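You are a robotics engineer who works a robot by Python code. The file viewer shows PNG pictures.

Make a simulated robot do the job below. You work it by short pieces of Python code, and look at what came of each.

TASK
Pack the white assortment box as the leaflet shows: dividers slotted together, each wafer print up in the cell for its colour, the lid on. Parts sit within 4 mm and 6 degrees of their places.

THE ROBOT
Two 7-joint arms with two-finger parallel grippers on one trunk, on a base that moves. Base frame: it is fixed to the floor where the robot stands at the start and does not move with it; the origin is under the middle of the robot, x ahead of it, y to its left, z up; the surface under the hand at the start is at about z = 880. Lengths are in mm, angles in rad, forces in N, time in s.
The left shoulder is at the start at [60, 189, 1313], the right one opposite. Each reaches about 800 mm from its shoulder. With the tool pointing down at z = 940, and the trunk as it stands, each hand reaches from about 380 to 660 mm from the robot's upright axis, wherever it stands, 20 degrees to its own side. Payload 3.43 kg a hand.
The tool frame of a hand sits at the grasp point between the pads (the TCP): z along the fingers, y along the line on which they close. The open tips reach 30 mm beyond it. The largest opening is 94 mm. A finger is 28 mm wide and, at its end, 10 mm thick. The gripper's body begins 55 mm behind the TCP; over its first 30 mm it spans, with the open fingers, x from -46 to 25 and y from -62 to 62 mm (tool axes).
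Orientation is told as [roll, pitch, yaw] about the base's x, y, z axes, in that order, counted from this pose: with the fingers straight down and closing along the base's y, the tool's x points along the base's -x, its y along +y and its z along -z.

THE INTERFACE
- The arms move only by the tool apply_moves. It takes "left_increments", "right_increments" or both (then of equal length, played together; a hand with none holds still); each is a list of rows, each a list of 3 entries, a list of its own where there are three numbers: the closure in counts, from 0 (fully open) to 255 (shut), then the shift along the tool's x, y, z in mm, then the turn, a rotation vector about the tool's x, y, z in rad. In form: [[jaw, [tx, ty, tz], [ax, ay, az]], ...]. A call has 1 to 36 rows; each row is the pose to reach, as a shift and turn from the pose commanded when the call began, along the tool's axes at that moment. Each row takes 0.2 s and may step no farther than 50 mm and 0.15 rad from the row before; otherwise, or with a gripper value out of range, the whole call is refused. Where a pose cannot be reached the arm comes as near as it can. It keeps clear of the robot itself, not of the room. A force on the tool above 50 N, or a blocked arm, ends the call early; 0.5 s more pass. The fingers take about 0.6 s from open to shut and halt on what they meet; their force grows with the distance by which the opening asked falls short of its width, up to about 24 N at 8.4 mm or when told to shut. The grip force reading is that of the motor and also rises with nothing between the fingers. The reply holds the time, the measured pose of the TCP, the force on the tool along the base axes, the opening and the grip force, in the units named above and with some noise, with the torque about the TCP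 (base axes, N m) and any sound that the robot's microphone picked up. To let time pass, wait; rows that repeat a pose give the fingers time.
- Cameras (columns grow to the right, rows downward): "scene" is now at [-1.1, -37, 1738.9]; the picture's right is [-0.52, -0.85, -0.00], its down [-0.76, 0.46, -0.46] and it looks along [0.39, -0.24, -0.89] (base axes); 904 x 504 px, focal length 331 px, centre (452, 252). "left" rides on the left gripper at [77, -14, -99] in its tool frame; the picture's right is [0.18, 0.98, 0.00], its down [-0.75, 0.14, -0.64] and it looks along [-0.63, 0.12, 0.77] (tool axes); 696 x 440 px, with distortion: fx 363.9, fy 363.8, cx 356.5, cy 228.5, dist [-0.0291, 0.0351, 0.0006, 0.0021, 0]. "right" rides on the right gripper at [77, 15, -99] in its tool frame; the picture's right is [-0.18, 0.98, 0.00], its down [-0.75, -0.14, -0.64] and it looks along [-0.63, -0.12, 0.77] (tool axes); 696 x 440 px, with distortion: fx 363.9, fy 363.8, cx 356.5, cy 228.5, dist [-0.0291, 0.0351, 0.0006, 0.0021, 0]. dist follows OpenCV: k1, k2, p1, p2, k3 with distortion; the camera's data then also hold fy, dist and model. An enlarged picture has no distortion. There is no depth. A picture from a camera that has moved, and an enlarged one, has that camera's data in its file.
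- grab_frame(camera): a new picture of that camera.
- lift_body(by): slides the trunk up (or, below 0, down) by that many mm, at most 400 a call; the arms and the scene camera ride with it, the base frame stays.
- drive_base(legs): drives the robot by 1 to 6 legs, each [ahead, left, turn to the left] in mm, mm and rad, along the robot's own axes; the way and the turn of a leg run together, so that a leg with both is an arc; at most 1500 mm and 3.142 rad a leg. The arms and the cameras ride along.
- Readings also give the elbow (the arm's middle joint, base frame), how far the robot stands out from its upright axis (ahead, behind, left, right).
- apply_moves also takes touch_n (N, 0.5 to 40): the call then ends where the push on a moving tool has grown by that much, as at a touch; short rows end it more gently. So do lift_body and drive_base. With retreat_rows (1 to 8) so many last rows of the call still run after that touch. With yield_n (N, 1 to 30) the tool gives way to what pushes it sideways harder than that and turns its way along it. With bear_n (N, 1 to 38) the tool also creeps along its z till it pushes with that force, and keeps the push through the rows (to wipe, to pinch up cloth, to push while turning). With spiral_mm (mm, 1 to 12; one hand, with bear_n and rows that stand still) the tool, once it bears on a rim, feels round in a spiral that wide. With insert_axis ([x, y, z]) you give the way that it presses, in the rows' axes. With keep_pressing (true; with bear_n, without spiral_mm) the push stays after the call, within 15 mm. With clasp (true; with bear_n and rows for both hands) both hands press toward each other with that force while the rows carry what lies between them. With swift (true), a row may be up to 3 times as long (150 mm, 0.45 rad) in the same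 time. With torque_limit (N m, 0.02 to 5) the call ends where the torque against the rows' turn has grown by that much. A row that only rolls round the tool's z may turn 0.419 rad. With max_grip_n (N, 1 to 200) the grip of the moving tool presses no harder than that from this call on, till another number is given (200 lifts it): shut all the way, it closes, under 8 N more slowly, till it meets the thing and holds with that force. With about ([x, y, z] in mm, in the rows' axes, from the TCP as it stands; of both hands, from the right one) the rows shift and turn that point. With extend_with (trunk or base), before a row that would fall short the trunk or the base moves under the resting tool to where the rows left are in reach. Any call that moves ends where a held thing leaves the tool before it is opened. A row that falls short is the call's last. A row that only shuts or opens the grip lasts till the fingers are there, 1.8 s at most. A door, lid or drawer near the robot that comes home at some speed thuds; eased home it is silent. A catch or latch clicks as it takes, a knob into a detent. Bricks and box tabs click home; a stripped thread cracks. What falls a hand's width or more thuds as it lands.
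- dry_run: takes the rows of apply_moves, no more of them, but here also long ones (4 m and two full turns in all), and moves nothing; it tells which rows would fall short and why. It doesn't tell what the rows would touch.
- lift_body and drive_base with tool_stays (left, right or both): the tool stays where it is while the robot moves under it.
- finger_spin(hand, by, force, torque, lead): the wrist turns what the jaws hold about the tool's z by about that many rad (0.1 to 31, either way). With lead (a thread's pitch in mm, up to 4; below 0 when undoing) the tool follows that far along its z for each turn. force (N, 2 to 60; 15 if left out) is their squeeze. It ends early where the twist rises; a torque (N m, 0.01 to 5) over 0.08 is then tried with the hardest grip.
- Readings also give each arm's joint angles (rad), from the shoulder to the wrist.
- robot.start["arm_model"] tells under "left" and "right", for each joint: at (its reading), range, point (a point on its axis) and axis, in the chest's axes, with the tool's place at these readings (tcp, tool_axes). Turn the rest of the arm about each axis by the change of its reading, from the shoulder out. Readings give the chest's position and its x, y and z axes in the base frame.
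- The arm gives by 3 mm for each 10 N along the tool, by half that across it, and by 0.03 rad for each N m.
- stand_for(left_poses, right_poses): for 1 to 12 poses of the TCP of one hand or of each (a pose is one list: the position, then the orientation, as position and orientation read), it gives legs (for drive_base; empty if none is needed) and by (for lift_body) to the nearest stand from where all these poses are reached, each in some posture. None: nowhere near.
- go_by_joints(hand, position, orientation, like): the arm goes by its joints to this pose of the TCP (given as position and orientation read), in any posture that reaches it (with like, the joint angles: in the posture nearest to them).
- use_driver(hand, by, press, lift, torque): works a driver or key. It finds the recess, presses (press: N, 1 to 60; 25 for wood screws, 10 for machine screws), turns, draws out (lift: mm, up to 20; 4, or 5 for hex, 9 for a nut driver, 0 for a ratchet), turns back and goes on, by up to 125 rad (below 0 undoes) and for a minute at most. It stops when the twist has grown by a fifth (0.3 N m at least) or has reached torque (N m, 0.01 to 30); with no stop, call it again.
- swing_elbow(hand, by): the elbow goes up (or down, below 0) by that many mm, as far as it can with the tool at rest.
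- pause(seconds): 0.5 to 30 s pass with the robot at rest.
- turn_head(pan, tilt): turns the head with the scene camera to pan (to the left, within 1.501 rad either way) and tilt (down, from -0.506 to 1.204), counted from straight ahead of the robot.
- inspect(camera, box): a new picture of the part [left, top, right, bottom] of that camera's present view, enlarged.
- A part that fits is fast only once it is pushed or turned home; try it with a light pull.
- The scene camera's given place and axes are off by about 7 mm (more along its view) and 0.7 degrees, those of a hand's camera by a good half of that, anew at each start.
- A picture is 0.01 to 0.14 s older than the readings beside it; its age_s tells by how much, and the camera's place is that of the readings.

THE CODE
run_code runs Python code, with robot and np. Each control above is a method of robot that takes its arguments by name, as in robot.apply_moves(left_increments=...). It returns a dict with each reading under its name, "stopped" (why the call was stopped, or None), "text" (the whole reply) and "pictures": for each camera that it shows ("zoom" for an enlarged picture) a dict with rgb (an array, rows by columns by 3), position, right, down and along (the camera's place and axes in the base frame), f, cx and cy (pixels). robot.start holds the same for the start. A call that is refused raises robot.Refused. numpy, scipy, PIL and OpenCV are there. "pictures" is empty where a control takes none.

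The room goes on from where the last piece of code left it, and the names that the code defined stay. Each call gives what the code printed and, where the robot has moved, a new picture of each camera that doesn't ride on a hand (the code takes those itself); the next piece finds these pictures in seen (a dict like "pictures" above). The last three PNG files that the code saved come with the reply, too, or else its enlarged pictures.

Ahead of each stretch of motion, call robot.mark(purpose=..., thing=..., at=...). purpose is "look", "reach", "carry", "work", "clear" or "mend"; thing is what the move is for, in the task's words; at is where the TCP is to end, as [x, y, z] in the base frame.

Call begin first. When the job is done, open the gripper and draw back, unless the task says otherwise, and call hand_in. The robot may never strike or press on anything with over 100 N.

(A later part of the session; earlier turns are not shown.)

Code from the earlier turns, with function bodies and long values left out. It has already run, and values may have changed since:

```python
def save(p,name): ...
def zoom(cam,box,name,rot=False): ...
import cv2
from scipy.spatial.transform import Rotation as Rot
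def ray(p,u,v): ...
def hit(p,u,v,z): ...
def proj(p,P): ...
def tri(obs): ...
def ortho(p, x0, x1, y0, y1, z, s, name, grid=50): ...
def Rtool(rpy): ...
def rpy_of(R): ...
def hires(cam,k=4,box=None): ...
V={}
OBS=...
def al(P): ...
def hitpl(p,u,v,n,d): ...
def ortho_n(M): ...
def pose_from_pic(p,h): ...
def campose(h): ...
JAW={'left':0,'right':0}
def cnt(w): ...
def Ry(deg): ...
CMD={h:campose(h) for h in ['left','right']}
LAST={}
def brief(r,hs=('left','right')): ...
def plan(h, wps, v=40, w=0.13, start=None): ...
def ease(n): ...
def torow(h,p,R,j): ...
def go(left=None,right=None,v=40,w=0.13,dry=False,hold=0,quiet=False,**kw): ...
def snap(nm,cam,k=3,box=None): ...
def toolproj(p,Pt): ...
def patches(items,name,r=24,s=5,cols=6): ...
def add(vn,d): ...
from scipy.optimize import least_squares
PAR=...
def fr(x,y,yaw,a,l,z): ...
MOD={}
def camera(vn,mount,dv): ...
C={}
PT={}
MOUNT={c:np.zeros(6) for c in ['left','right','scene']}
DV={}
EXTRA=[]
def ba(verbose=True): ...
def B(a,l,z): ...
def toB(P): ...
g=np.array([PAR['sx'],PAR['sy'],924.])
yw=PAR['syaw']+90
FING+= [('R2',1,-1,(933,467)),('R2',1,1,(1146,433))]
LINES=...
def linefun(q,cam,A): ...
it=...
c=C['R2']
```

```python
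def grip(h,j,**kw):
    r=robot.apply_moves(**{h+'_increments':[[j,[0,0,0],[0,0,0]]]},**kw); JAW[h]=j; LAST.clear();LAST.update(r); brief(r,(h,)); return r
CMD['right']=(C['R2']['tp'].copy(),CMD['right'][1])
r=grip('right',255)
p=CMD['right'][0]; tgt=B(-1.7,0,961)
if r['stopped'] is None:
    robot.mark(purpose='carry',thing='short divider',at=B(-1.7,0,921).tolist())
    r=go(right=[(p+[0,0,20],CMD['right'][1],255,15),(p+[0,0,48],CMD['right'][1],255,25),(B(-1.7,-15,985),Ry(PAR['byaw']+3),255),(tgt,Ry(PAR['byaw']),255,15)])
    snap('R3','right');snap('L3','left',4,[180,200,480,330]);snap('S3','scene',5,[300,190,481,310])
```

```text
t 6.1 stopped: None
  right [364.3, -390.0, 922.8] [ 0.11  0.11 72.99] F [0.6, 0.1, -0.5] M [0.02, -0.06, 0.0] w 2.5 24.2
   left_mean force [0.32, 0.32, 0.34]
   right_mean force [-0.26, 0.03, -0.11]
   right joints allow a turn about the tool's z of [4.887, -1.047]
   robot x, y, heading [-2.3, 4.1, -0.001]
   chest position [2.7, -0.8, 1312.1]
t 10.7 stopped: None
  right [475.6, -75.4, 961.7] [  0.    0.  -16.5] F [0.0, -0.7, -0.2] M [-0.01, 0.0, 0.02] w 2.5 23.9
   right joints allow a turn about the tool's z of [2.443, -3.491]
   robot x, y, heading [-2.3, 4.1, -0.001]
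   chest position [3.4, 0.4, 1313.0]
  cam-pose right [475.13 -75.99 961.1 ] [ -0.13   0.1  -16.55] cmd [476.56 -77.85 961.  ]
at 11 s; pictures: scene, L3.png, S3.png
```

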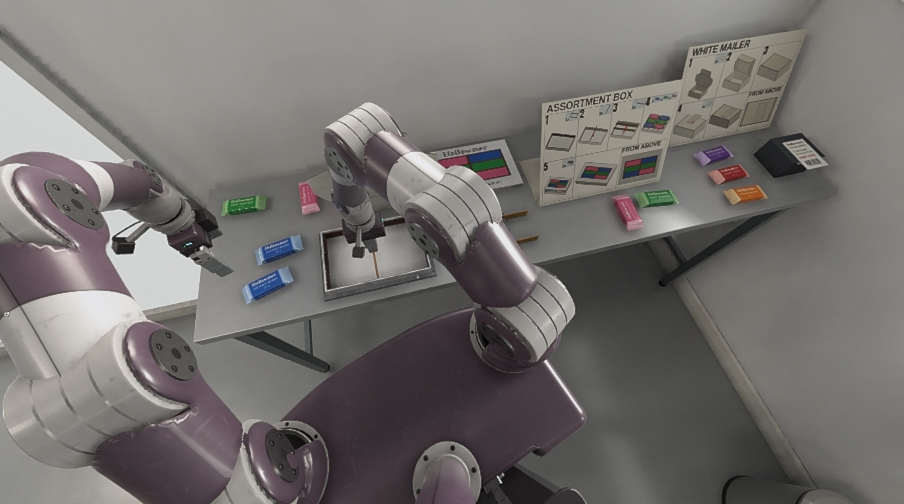

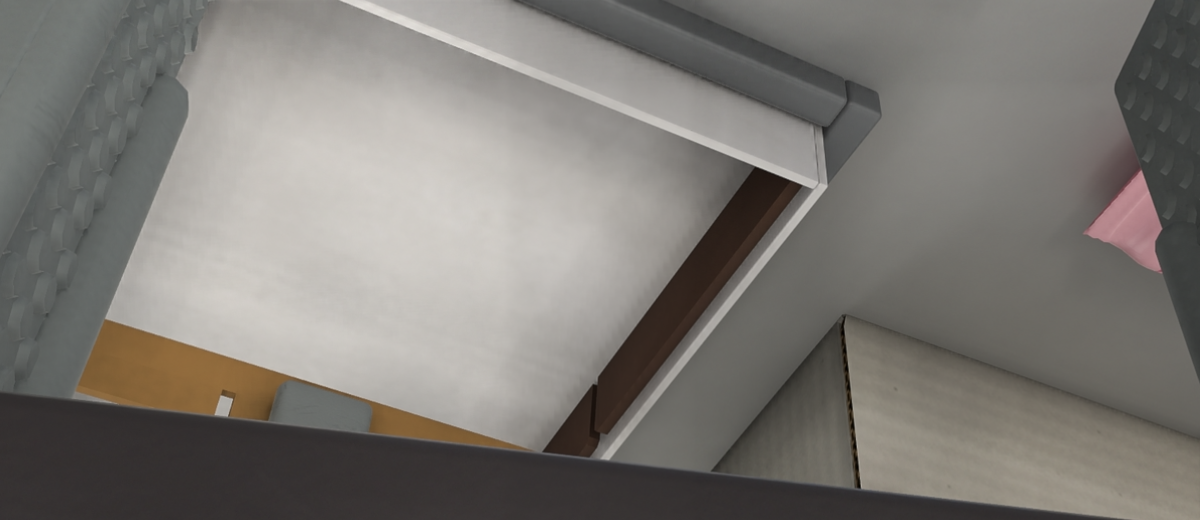

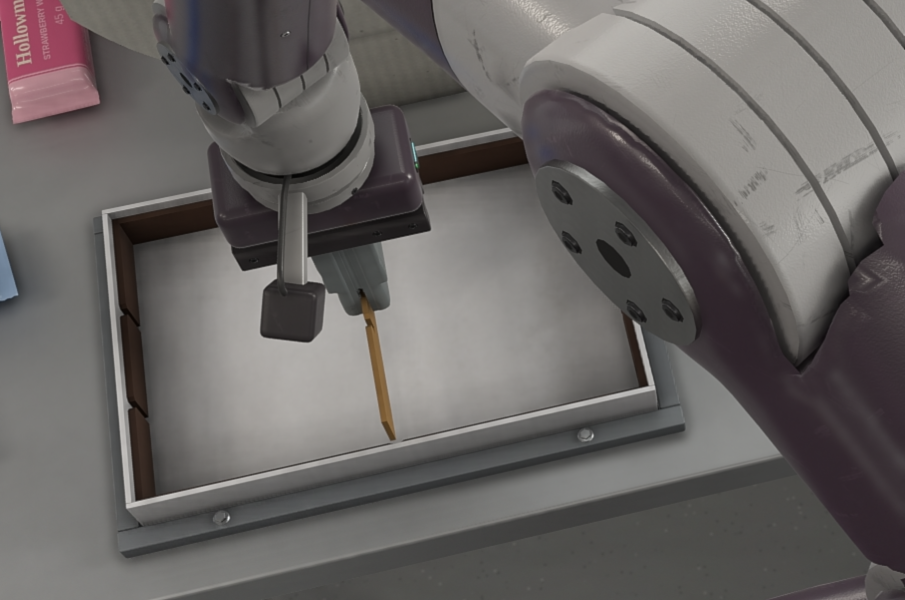

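View /workdir/runs/start0/R3.png

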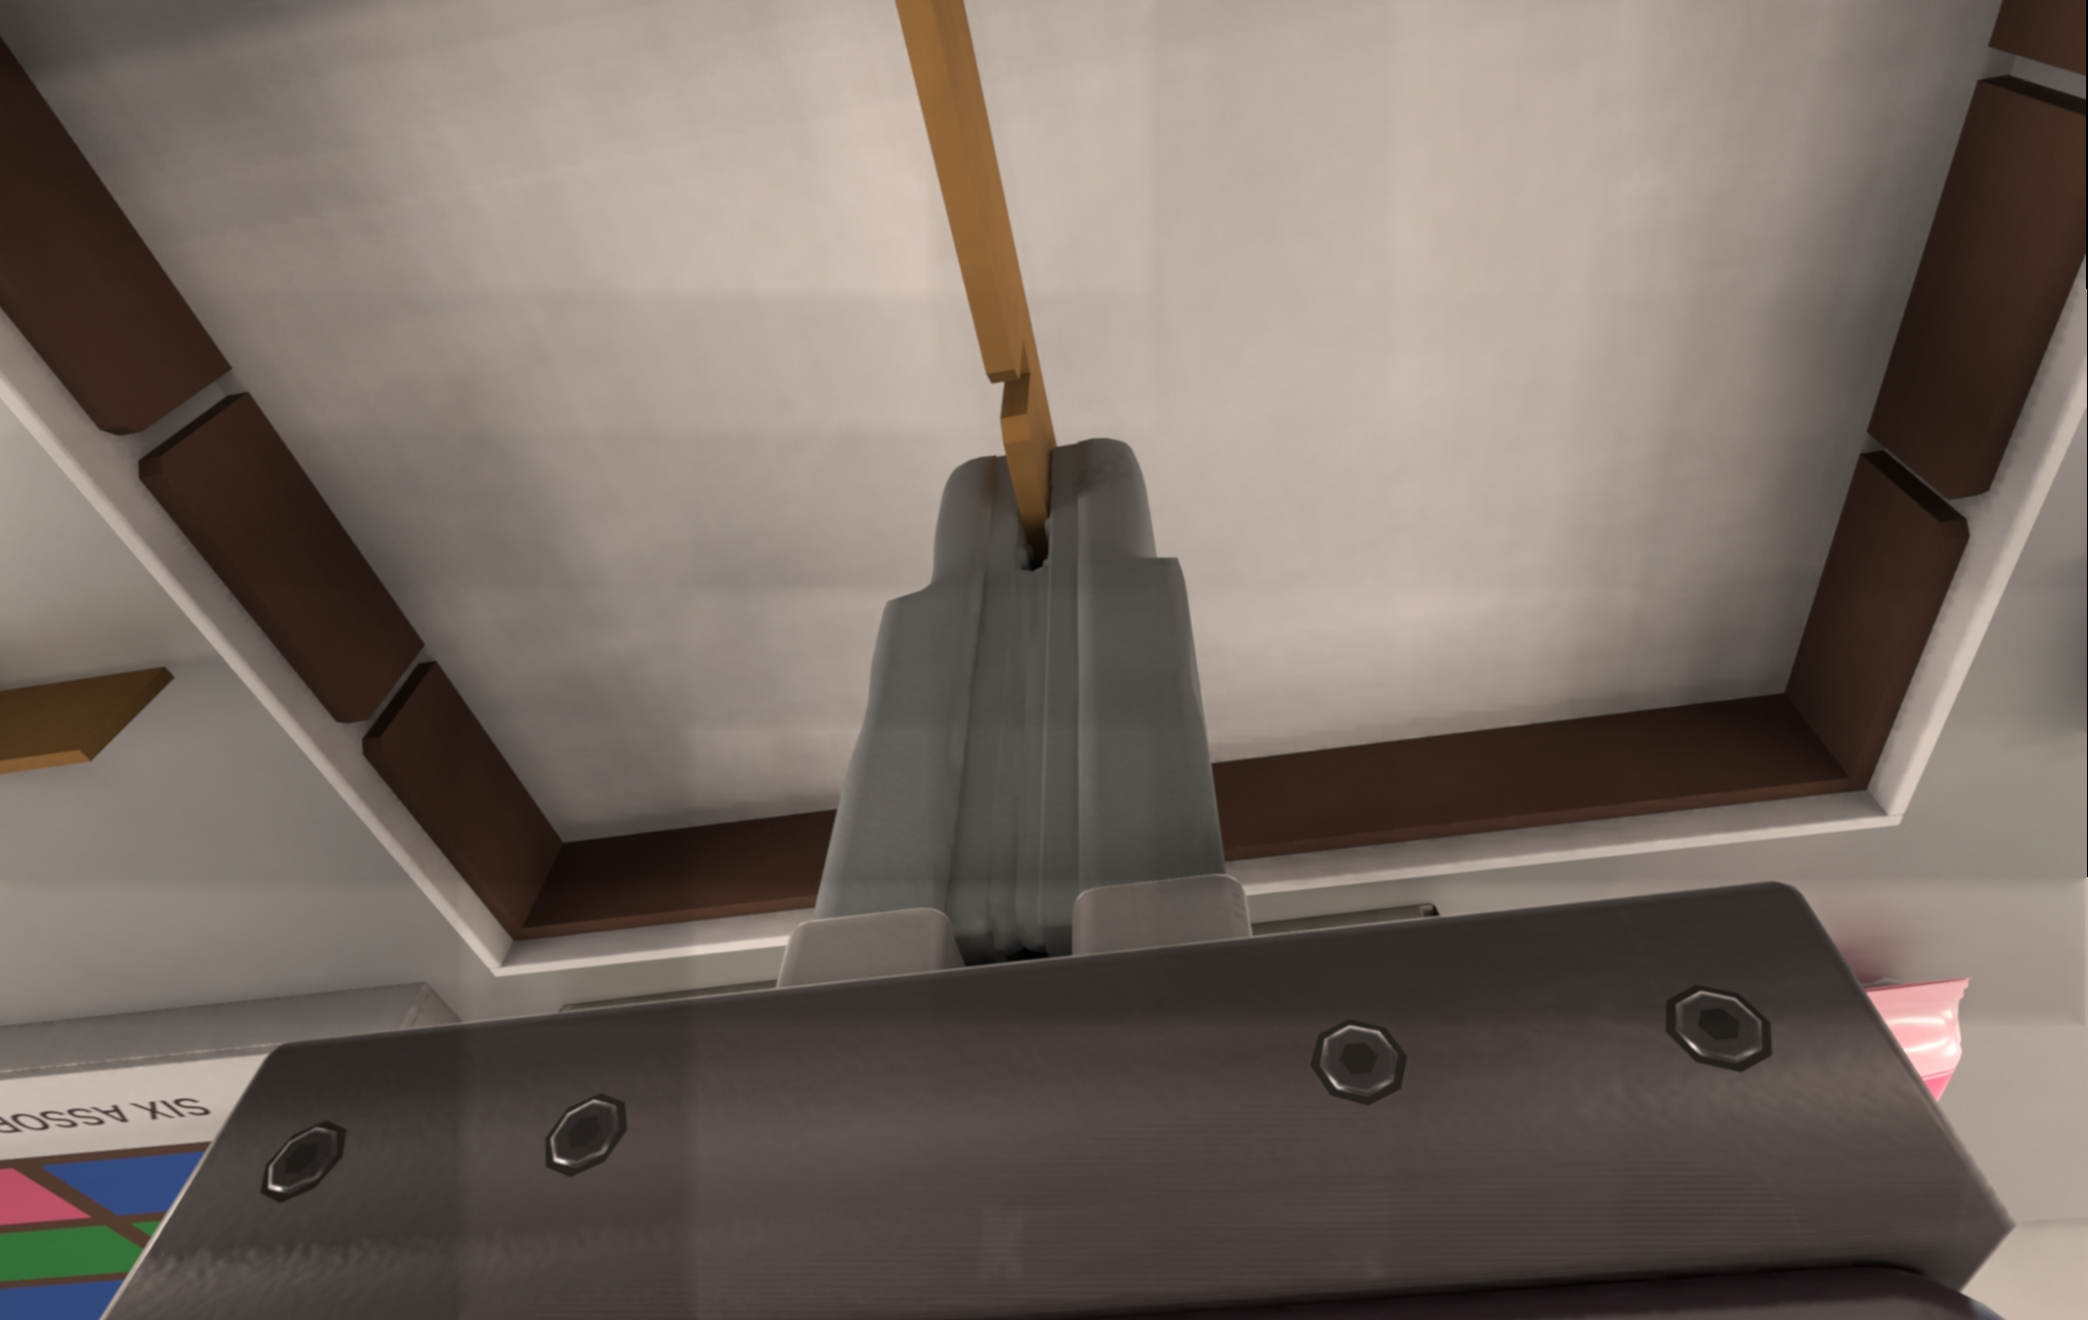

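```python
PAR.update(iA=136,iB=87,bf=883,bS=29.3,bW=2,wl=2.5)
def Bq(q,a,l,z): return fr(q['bx'],q['by'],q['byaw'],a,l,z)
for sd,sl in (('R',-1),('L',1)):
    for nf,sa in (('n',-1),('f',1)):
        for e,se in (('n',-1),('f',1)):
            MOD['q'+sd+nf+e]=lambda q,sl=sl,sa=sa,se=se: Bq(q,sa*q['bS']+se*q['bW'],sl*q['iA'],q['bf'])
        MOD['c'+sd+nf]=lambda q,sl=sl,sa=sa: Bq(q,sa*q['iB'],sl*q['iA'],q['bf'])
        MOD['w'+sd+nf]=lambda q,sl=sl,sa=sa: Bq(q,sa*q['iB'],sl*q['bW'],q['bf'])
        MOD['i'+sd+nf]=lambda q,sl=sl,sa=sa: Bq(q,sa*(q['bB']-q['wl']),sl*(q['bA']-q['wl']),q['bz'])
add('R3',{'qRnn':(232,369),'qRnf':(247,391),'qRfn':(425,644),'qRff':(434,660),'cRf':(563,842),'qLnn':(1988,46),'qLnf':(1977,80),'qLfn':(1867,432),'qLff':(1860,454),'cLf':(1786,692),'FR':(496,976),'FL':(1900,824),'iRf':(502,967),'iLf':(1891,817),'lfLb':(165,666),'lfLt':(86,755)})
add('L0',{'wRf':(777.6,656.2),'wLf':(788.2,660.4),'qRnn':(475.4,222.4),'qRnf':(472.8,235),'qRfn':(446.6,385.4),'qRff':(444.4,395.8),'qLnn':(1230.4,571.6),'qLnf':(1224.4,579.6),'qLfn':(1150.2,678),'qLff':(1145,684.8),'cLf':(1081,770)})
add('L1',{'wLf':(988,881),'wRf':(984.2,886.2)})
add('L3',{'FL':(827,184),'wLf':(597,375),'pL4':(1084,233),'mNLb':(845,315)})
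add('S3',{'FL':(102,211),'NL':(126,510),'NR':(655,389),'BL':(221,517),'BR':(585,434),'cLf':(134,244)})
it=[(k,v,uv) for k,o in OBS.items() for v,uv in o.items() if v[1]=='3']+[('h','R3',(999,376)),('h','R3',(1017,442)),('h','R3',(912,2)),('h','S3',(392,440)),('h','S3',(382,421)),('h','L3',(110,319.5)),('h','L3',(525,448))]
patches(it,'p1.png',r=24,s=4,cols=8)
```

```text
at 11 s; pictures: p1.png
```

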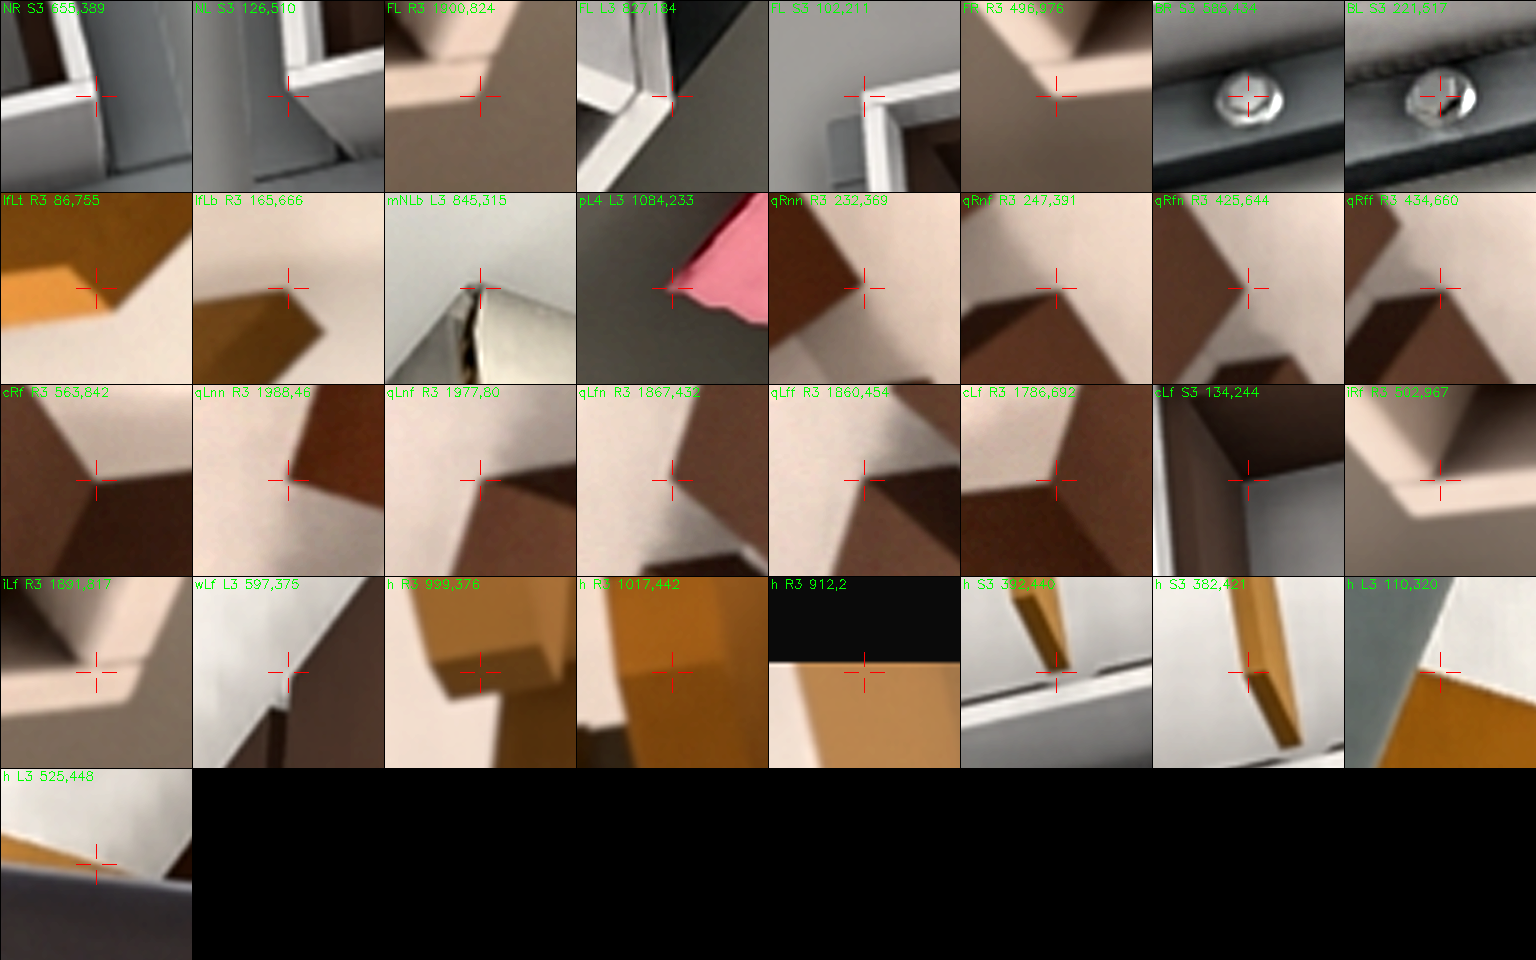

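```python
OBS['iLf']['R3']=(1888,815);OBS['lfLt']['R3']=(85,755);OBS['qRnf']['R3']=(247.5,392);OBS['qRff']['R3']=(435,661);OBS['cLf']['R3']=(1784.7,693);OBS['sS2'].pop('R1')
V['L3']['sig']=np.array([1.]*3+[.002]*3)
ba()
c=C['R3'];print(c['tp'],np.degrees(rpy_of(c['tR'])),toB(c['tp']))
c2=C['R2'];inh=c2['tR'].T@(np.array([PAR['sx'],PAR['sy'],PAR['dz']])-c2['tp']);print('inh',inh)
def intool(c,uv,z):
    o,d=ray(c,*uv);o=c['tR'].T@(o-c['tp']);d=c['tR'].T@d;return o+d*(z-o[2])/d[2]
for uv,uv2 in [((1000.3,371.5),(996,372)),((1017,441),(1013.5,441.5)),((913.5,2),(907,2))]: print(intool(c,uv,inh[2]).round(2),intool(c2,uv2,inh[2]).round(2))
for x in (90,-90):
    P=c['tp']+c['tR']@[inh[0]+x,0,inh[2]+PAR['dh']];print(x,toB(P).round(2),proj(C['S3'],P).round(1))
zb=c['tp'][2]-inh[2]-PAR['dh']
print('S3',toB(hit(C['S3'],392.7,439.3,zb)),toB(hit(C['S3'],384.5,421,zb+PAR['dh'])))
print('L3',toB(hit(C['L3'],110,320,zb)),toB(hit(C['L3'],525,448,zb)))
```

```text
chi2 98.9 dof 261
out [(('sS1', 'R1'), [0.1, 2.3])]
bx=478.76±0.38, by=-77.89±0.35, byaw=-16.81±0.07, bA=142.47±0.22, bB=93.80±0.16, bz=916.03±0.70, sx=364.17±0.37, sy=-388.00±0.38, syaw=-16.77±0.10, lfx=407.22±0.39, lfy=-400.91±0.43, lfyaw=-16.81±0.09, lnx=321.21±0.38, lny=-374.78±0.41, lnyaw=-16.88±0.09, dz=909.35±0.69, dh=24.62±0.22, sL=90.20±0.21, lL=138.58±0.23, sS=29.25±0.11, fx=13.61±0.08, fo=0.90±0.15, fz=29.71±0.48, ldx=600.37±1.09, ldy=-478.89±0.95, ldyaw=-17.39±0.24, ldz=899.94±0.87, ldA=145.97±0.78, ldB=98.26±0.65, sC=3.99±0.08, iA=135.50±0.26, iB=86.97±0.26, bf=884.60±0.74, bS=29.48±0.08, bW=2.10±0.06, wl=2.81±0.25
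left [-0.05 -2.4   3.83] [-0.33 -0.17 -0.57]
right [0.02 1.74 3.37] [ 0.18  0.18 -0.23]
scene [ 5.5   0.53 -0.81] [ 0.09 -0.03 -0.46]
L0 [ 0.09  0.43 -0.16] [ 0.   -0.02  0.02] ('rd-cam', array([ 0. , -1.2, -0.2]))
L1 [0.53 0.05 0.25] [-0.   -0.08  0.01] ('rd-cam', array([ 1.3, -0. ,  0.9]))
L3 [-0.06 -0.54  0.09] [-0.02  0.04  0.03] ('rd-cam', array([ 0.1,  0.9, -0.4]))
R0 [0.01 0.1  0.12] [0.02 0.01 0.06] ('rd-cam', array([ 0.3,  1.8, -0.3]))
R1 [ 0.31  0.04 -0.  ] [-0.01  0.01  0.03] ('rd-cam', array([ 0.6, -1.1, -0.7]))
R2 [-0.34  0.08 -0.59] [ 0.   -0.   -0.09] ('rd-cam', array([ 0.7, -0.4, -0.5]))
R3 [-0.54 -0.45  0.34] [-0.07  0.02  0.02] ('rd-cam', array([0.5, 0.6, 0.6]))
S0 [ 0.06  0.03 -0.08] [ 0.01 -0.01 -0.02] 
S1 [-0.12 -0.03  0.1 ] [-0.01  0.01  0.02] 
S3 [ 0.01 -0.06 -0.01] [-0.01  0.01  0.01] 
[474.82964713 -76.14428077 961.73799131] [ -0.14124141   0.05326092 -16.5028037 ] [-4.27131012e+00  5.36832159e-01  9.61737991e+02]
inh [-1.83663481 -0.15819805 13.0041009 ]
[31.61  0.1  13.  ] [31.64 -0.36 13.  ]
[23.48  0.14 13.  ] [23.49 -0.25 13.  ]
[65.3  0.1 13. ] [65.4  -0.45 13.  ]
90 [-9.247e+01 -3.000e-02  9.242e+02] [392.7 439.8]
-90 [ 87.53   0.94 924.03] [345.7 162.1]
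S3 [-9.21325488e+01 -5.83181451e-02  9.24116505e+02] [-9.23410774e+01 -4.94966920e-01  9.48733890e+02]
L3 [-7.06524358e+01  9.03507062e-01  9.24116505e+02] [ 63.35785853   2.12083277 924.11650502]
at 11 s; pictures: none, as the robot has not moved
```

```python
def rebase(h,vn):
    CMD[h]=(C[vn]['tp'].copy(),C[vn]['tR'].copy())
def track(vn,ref,keys,half=14,search=14):
    # find features of view ref in the new view vn
    c0=camera(vn,MOUNT,np.zeros(6));out={}
    g1=cv2.cvtColor(V[ref]['rgb'],cv2.COLOR_RGB2GRAY).astype(np.float32);g2=cv2.cvtColor(V[vn]['rgb'],cv2.COLOR_RGB2GRAY).astype(np.float32)
    for k in keys:
        if ref not in OBS[k]: continue
        u,v=proj(c0,PT[k]);H,W=g2.shape
        if not(half<u<W-half and half<v<H-half): continue
        t=cv2.getRectSubPix(g1,(2*half+1,)*2,tuple(map(float,OBS[k][ref])));s=cv2.getRectSubPix(g2,(2*(half+search)+1,)*2,(float(u),float(v)))
        m=cv2.matchTemplate(s,t,cv2.TM_CCOEFF_NORMED);j,i=np.unravel_index(m.argmax(),m.shape)
        if m[j,i]<0.9 or min(i,j)<1 or max(i,j)>=2*search: continue
        dx=(m[j,i-1]-m[j,i+1])/(2*(m[j,i-1]-2*m[j,i]+m[j,i+1]));dy=(m[j-1,i]-m[j+1,i])/(2*(m[j-1,i]-2*m[j,i]+m[j+1,i]))
        out[k]=(float(u+i+dx-search),float(v+j+dy-search))
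    return out
def locate(vn,o):
    f=lambda d:np.concatenate([(proj(camera(vn,MOUNT,d),PT[k])-uv)/1.0 for k,uv in o.items()]+[d/np.array([.8]*3+[.0015]*3)])
    s=least_squares(f,np.zeros(6),x_scale=[1,1,1,.002,.002,.002]);C[vn]=c=camera(vn,MOUNT,s.x);DV[vn]=s.x
    print(vn,len(o),'feat rms',np.sqrt(np.mean(s.fun[:-6]**2)).round(2),'d',s.x[:3].round(2),np.degrees(s.x[3:]).round(2))
    if c['tp'] is not None: print('  tcp',c['tp'].round(2),'box',toB(c['tp']).round(2),'rpy',np.degrees(rpy_of(c['tR'])).round(2))
    return c
np.set_printoptions(suppress=True)
rebase('right','R3')
r=go(right=[(B(-1.9,0,956),Ry(PAR['byaw']),255,3)])
snap('R4','right');o=track('R4','R3',list(OBS));c=locate('R4',o)
for x in (90,-90): print(toB(c['tp']+c['tR']@[inh[0]+x,0,inh[2]+PAR['dh']]).round(2))
```

```text
t 11.8 stopped: None
  right [479.2, -79.0, 955.7] [ -0.17   0.17 -16.96] F [-0.4, -0.1, -0.9] M [0.0, 0.0, 0.02] w 2.5 23.7
   right joints allow a turn about the tool's z of [2.443, -3.491]
   robot x, y, heading [-2.3, 4.1, -0.001]
   chest position [3.3, 0.5, 1313.0]
  cam-pose right [479.03 -78.82 955.12] [ -0.17   0.09 -17.01] cmd [476.94 -77.34 956.  ]
R4 15 feat rms 0.58 d [-0.95  0.43  0.45] [-0.05  0.01 -0.02]
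  tcp [478.16 -78.48 955.86] box [ -0.4   -0.74 955.86] rpy [ -0.22   0.12 -17.  ]
[-88.65  -0.59 918.43]
[ 91.35  -1.18 918.04]
at 12 s; pictures: scene
```

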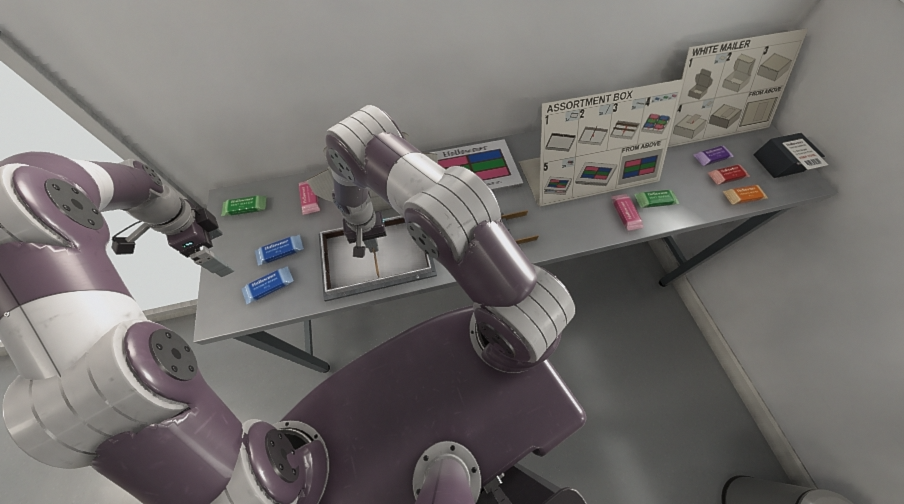

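```python
def Bv(a,l,z=0): return B(a,l,z)-B(0,0,0)
def Rz(d): return Rot.from_euler('z',d,degrees=True).as_matrix()
p,R=CMD['right']
r=go(right=[(p+Bv(-1.35,0.7,-1),Rz(0.12)@R,255,3)])
snap('R5','right');o=track('R5','R3',list(OBS));c=locate('R5',o)
for x in (90,-90): print(toB(c['tp']+c['tR']@[inh[0]+x,0,inh[2]+PAR['dh']]).round(2))
```

```text
t 12.2 stopped: None
  right [476.3, -78.4, 954.9] [ -0.17   0.17 -16.96] F [0.4, -0.2, 0.3] M [0.02, 0.0, 0.03] w 2.5 23.9
   right joints allow a turn about the tool's z of [2.443, -3.491]
   robot x, y, heading [-2.3, 4.1, -0.001]
   chest position [3.3, 0.5, 1313.0]
  cam-pose right [475.26 -78.13 954.77] [ -0.22   0.14 -16.96] cmd [475.85 -76.28 955.  ]
R5 16 feat rms 0.5 d [0.45 0.77 0.01] [-0.02 -0.02 -0.03]
  tcp [476.23 -77.49 954.85] box [ -2.54  -0.35 954.85] rpy [ -0.21   0.13 -17.  ]
[-90.79  -0.21 917.43]
[ 89.21  -0.78 917.02]
at 12 s; pictures: scene
```

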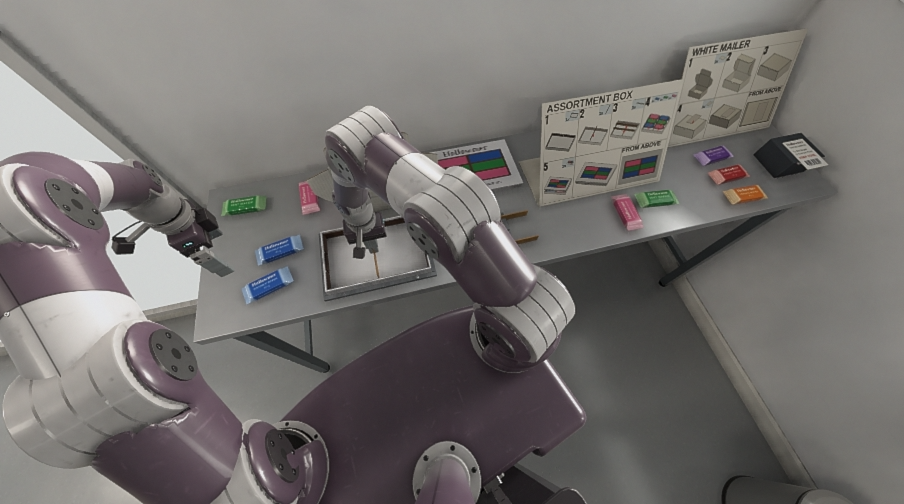

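```python
p,R=CMD['right']
r=go(right=[(p+Bv(0.5,0.3,-0.6),R,255,1),(p+Bv(0.5,0.3,-12),R,255,1.6),(p+Bv(0.5,0.3,-29),R,255,4),(p+Bv(0.5,0.3,-34),R,255,1.6)],touch_n=4)
snap('R6','right');snap('S6','scene',5,[300,190,481,310]);
```

```text
t 14.5 stopped: stopped in row 9 (right hand): the force on the tool changed by as much as was asked; the commanded pose now lies on the row's line, as far along as the tool got
  right [476.3, -75.3, 946.1] [ -0.17   0.17 -16.96] F [0.6, 0.3, -0.1] M [-0.03, 0.01, -0.02] w 2.5 23.8
   right joints allow a turn about the tool's z of [2.443, -3.491]
   robot x, y, heading [-2.3, 4.1, -0.001]
   chest position [3.5, 0.5, 1313.0]
   stopped in row 9 (right hand) the force on the tool changed by as much as was asked; the commanded pose now lies on the row's line, as far along as the tool got
  cam-pose right [476.98 -76.11 946.64] [ -0.13   0.14 -17.  ] cmd [476.98 -76.11 946.64]
at 15 s; pictures: scene, S6.png
```

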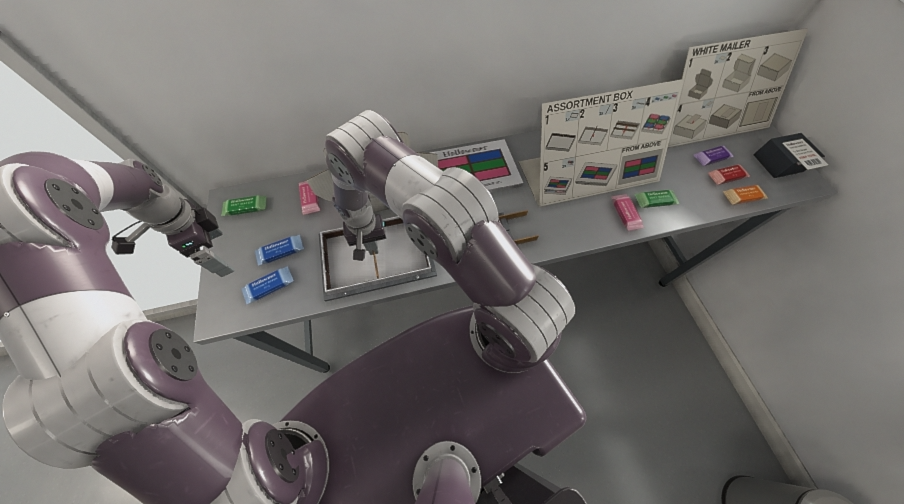

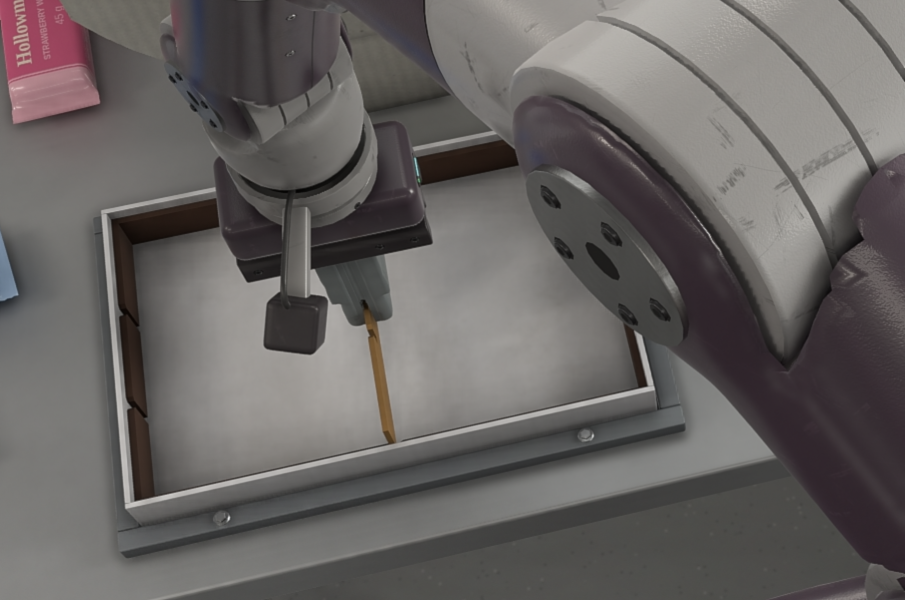

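View /workdir/runs/start0/R6.png

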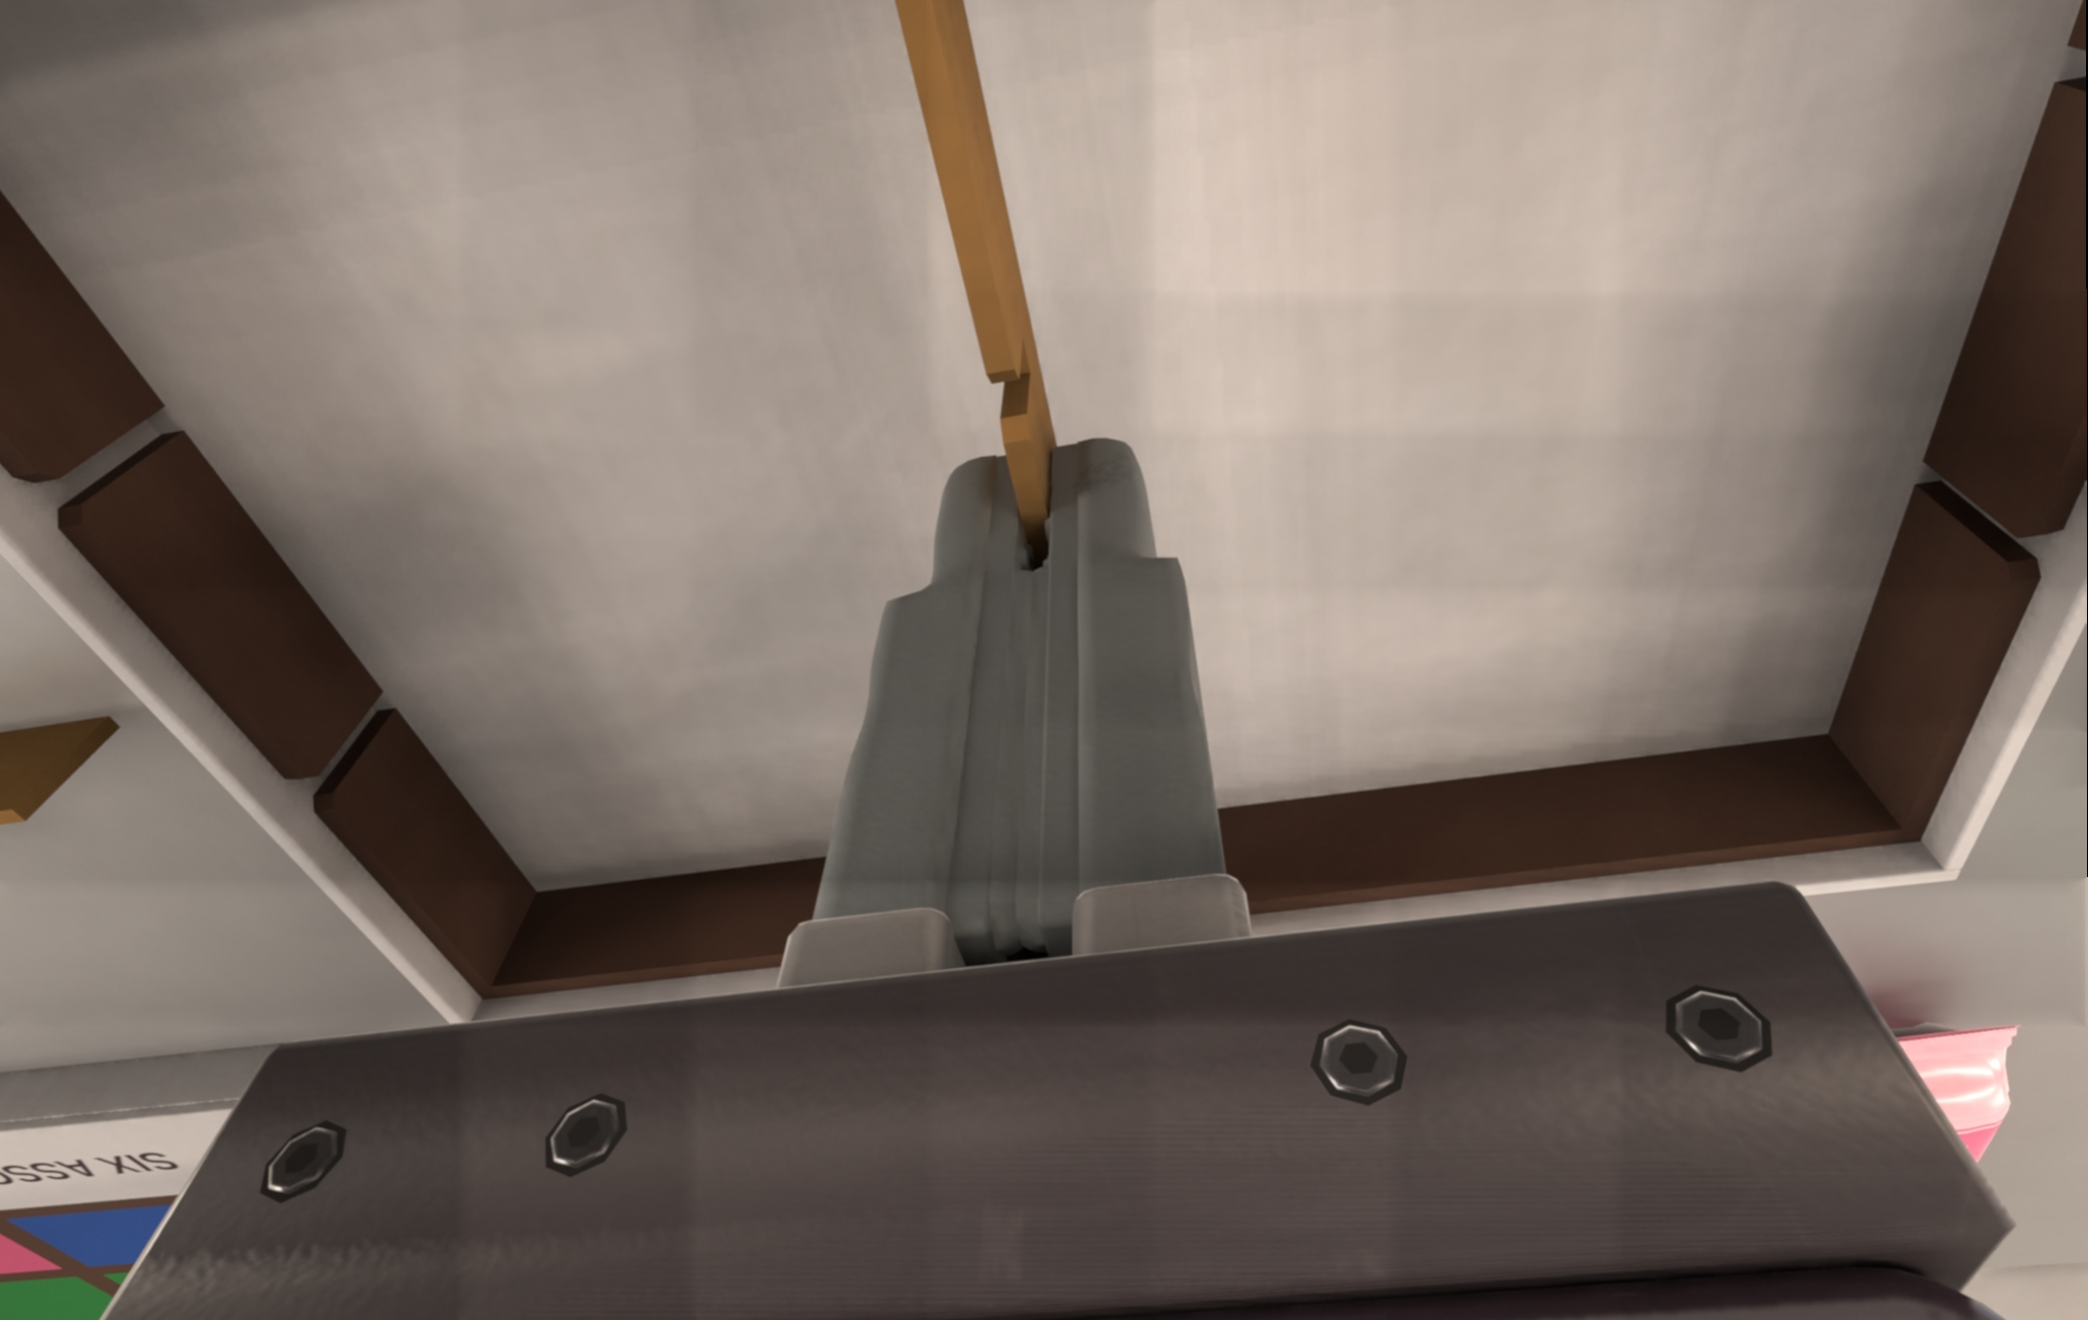

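```python
o=track('R6','R3',list(OBS));c=locate('R6',o)
for x in (90,-90): print(toB(c['tp']+c['tR']@[inh[0]+x,0,inh[2]+PAR['dh']]).round(2))
zoom('left',[200,240,380,330],'z1.png');
```

```text
R6 14 feat rms 0.46 d [ 0.26 -0.23 -0.13] [-0.04  0.    0.03]
  tcp [476.9  -75.94 946.24] box [ -2.35   1.33 946.24] rpy [ -0.18   0.15 -16.95]
[-90.6    1.43 908.84]
[ 89.39   0.99 908.38]
at 15 s; pictures: z1.png
```

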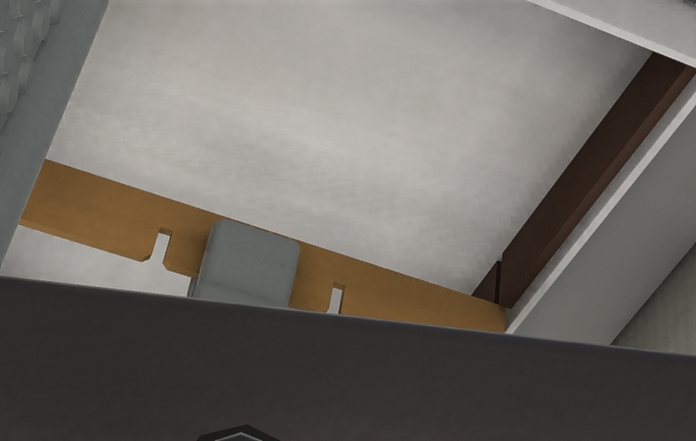

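```python
rebase('right','R6');p,R=CMD['right']
robot.mark(purpose='work',thing='short divider',at=B(-1.9,0,921.5).tolist())
r=go(right=[(p+Bv(0.2,-0.8,-1.5),R,255,1.5),(p+Bv(0.2,-0.9,-6),R,255,2),(p+Bv(0.2,-0.9,-20),R,255,4),(p+Bv(0.2,-0.9,-27),R,255,2)],touch_n=10)
snap('R7','right');snap('S7','scene',5,[300,190,481,310]);zoom('left',[200,240,380,330],'z1.png');
add('R6',o);o=track('R7','R6',list(OBS));c=locate('R7',o)
for x in (90,-90): print(toB(c['tp']+c['tR']@[inh[0]+x,0,inh[2]+PAR['dh']]).round(2))
save(robot.grab_frame(camera='right')['pictures']['right'],'r.png')
```

```text
t 17.1 stopped: None
  right [478.1, -76.5, 921.2] [ -0.06   0.06 -16.96] F [-2.2, 0.7, 7.1] M [-0.03, 0.0, 0.02] w 2.5 23.9
   right joints allow a turn about the tool's z of [2.443, -3.491]
   robot x, y, heading [-2.3, 4.1, -0.001]
   chest position [0.2, 0.5, 1314.0]
  cam-pose right [477.49 -75.85 922.19] [ -0.12   0.1  -16.95] cmd [476.84 -76.86 919.24]
R7 10 feat rms 0.69 d [-0.45 -0.67  0.83] [-0.1   0.    0.06]
  tcp [477.35 -76.84 922.53] box [ -1.66   0.59 922.53] rpy [ -0.19   0.05 -16.9 ]
[-89.86   0.6  884.99]
[ 90.14   0.34 884.82]
at 17 s; pictures: scene, S7.png, z1.png, r.png
```

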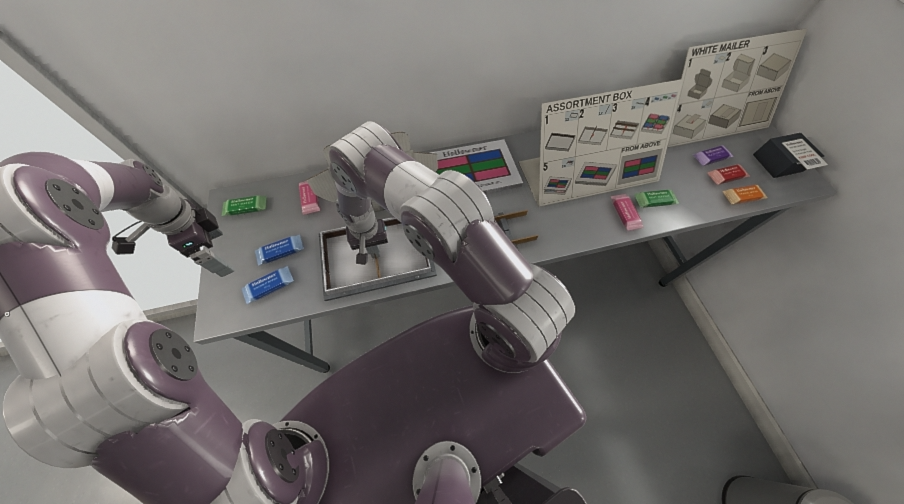

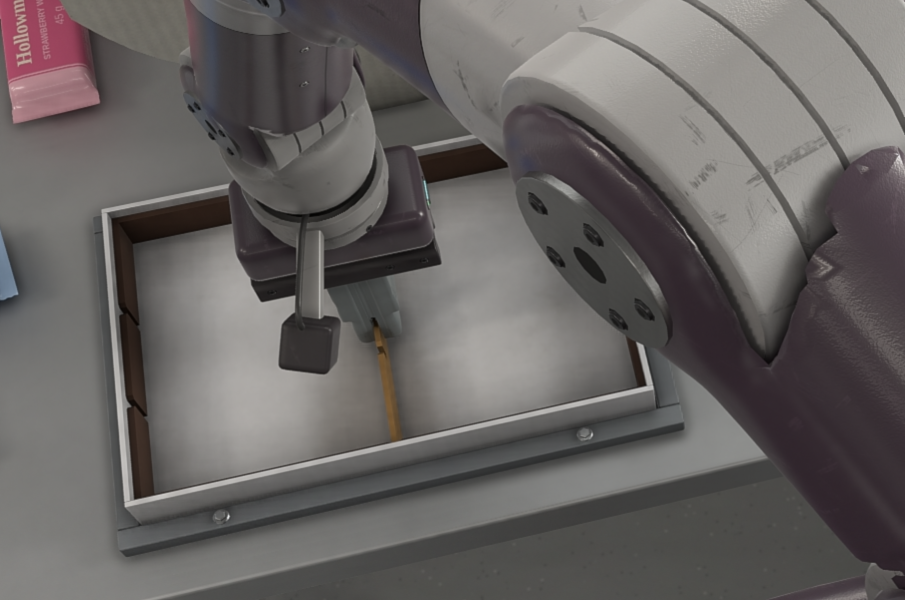

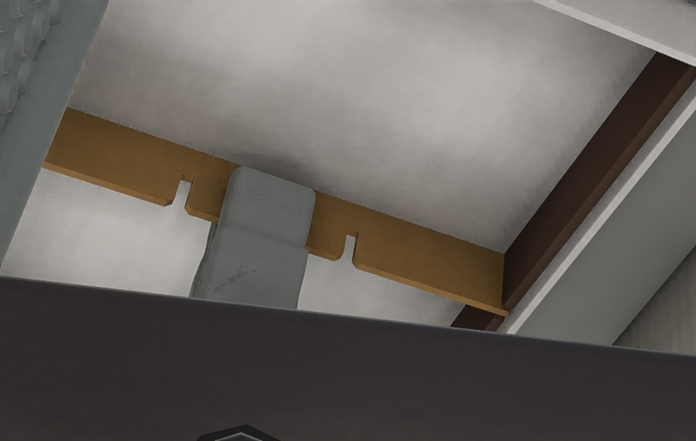

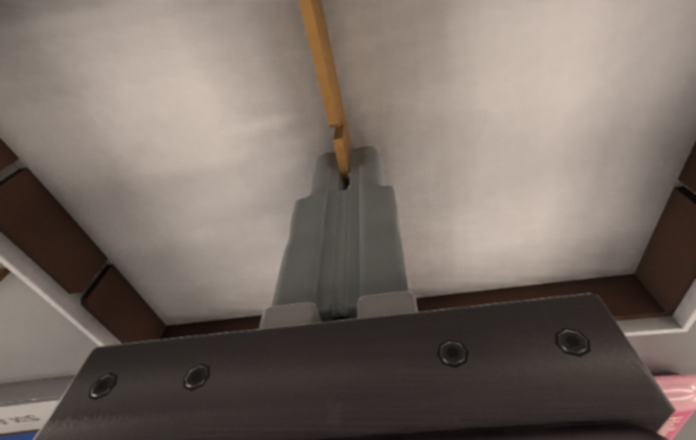

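```python
robot.mark(purpose='clear',thing='short divider',at=B(-1.9,0,970).tolist())
r=grip('right',cnt(24))
p,R=CMD['right']
g=fr(PAR['lfx'],PAR['lfy'],PAR['lfyaw'],0,21,922.5);yw=PAR['lfyaw']+90
robot.mark(purpose='reach',thing='long divider',at=g.tolist())
r=go(right=[(p+[0,0,45],R,cnt(24),30),(g+Bv(0,6,62),Ry(yw-1),cnt(24)),(g+[0,0,24],Ry(yw),cnt(24),25),(g,Ry(yw),cnt(24),15)])
snap('R8','right');
```

```text
t 18.5 stopped: None
  right [478.6, -76.5, 921.6] [ -0.17   0.17 -16.96] F [-0.6, 0.1, 1.2] M [-0.03, 0.01, 0.01] w 24.0 0.0
   left_mean force [-0.13, 0.43, -0.32]
   right_mean force [0.21, 0.25, -0.25]
   right joints allow a turn about the tool's z of [2.443, -3.491]
   robot x, y, heading [-2.3, 4.1, -0.001]
   chest position [2.9, 1.4, 1313.1]
t 22.8 stopped: None
  right [415.0, -380.9, 921.5] [ 0.11 -0.06 73.05] F [0.6, -0.5, -0.7] M [-0.03, -0.02, 0.02] w 24.0 0.1
   right joints allow a turn about the tool's z of [4.712, -1.222]
   robot x, y, heading [-2.3, 4.1, -0.001]
   chest position [3.2, -0.3, 1313.0]
  cam-pose right [ 415.67 -381.32  922.07] [ 0.12 -0.15 72.98] cmd [ 413.29 -380.81  922.5 ]
at 23 s; pictures: scene
```

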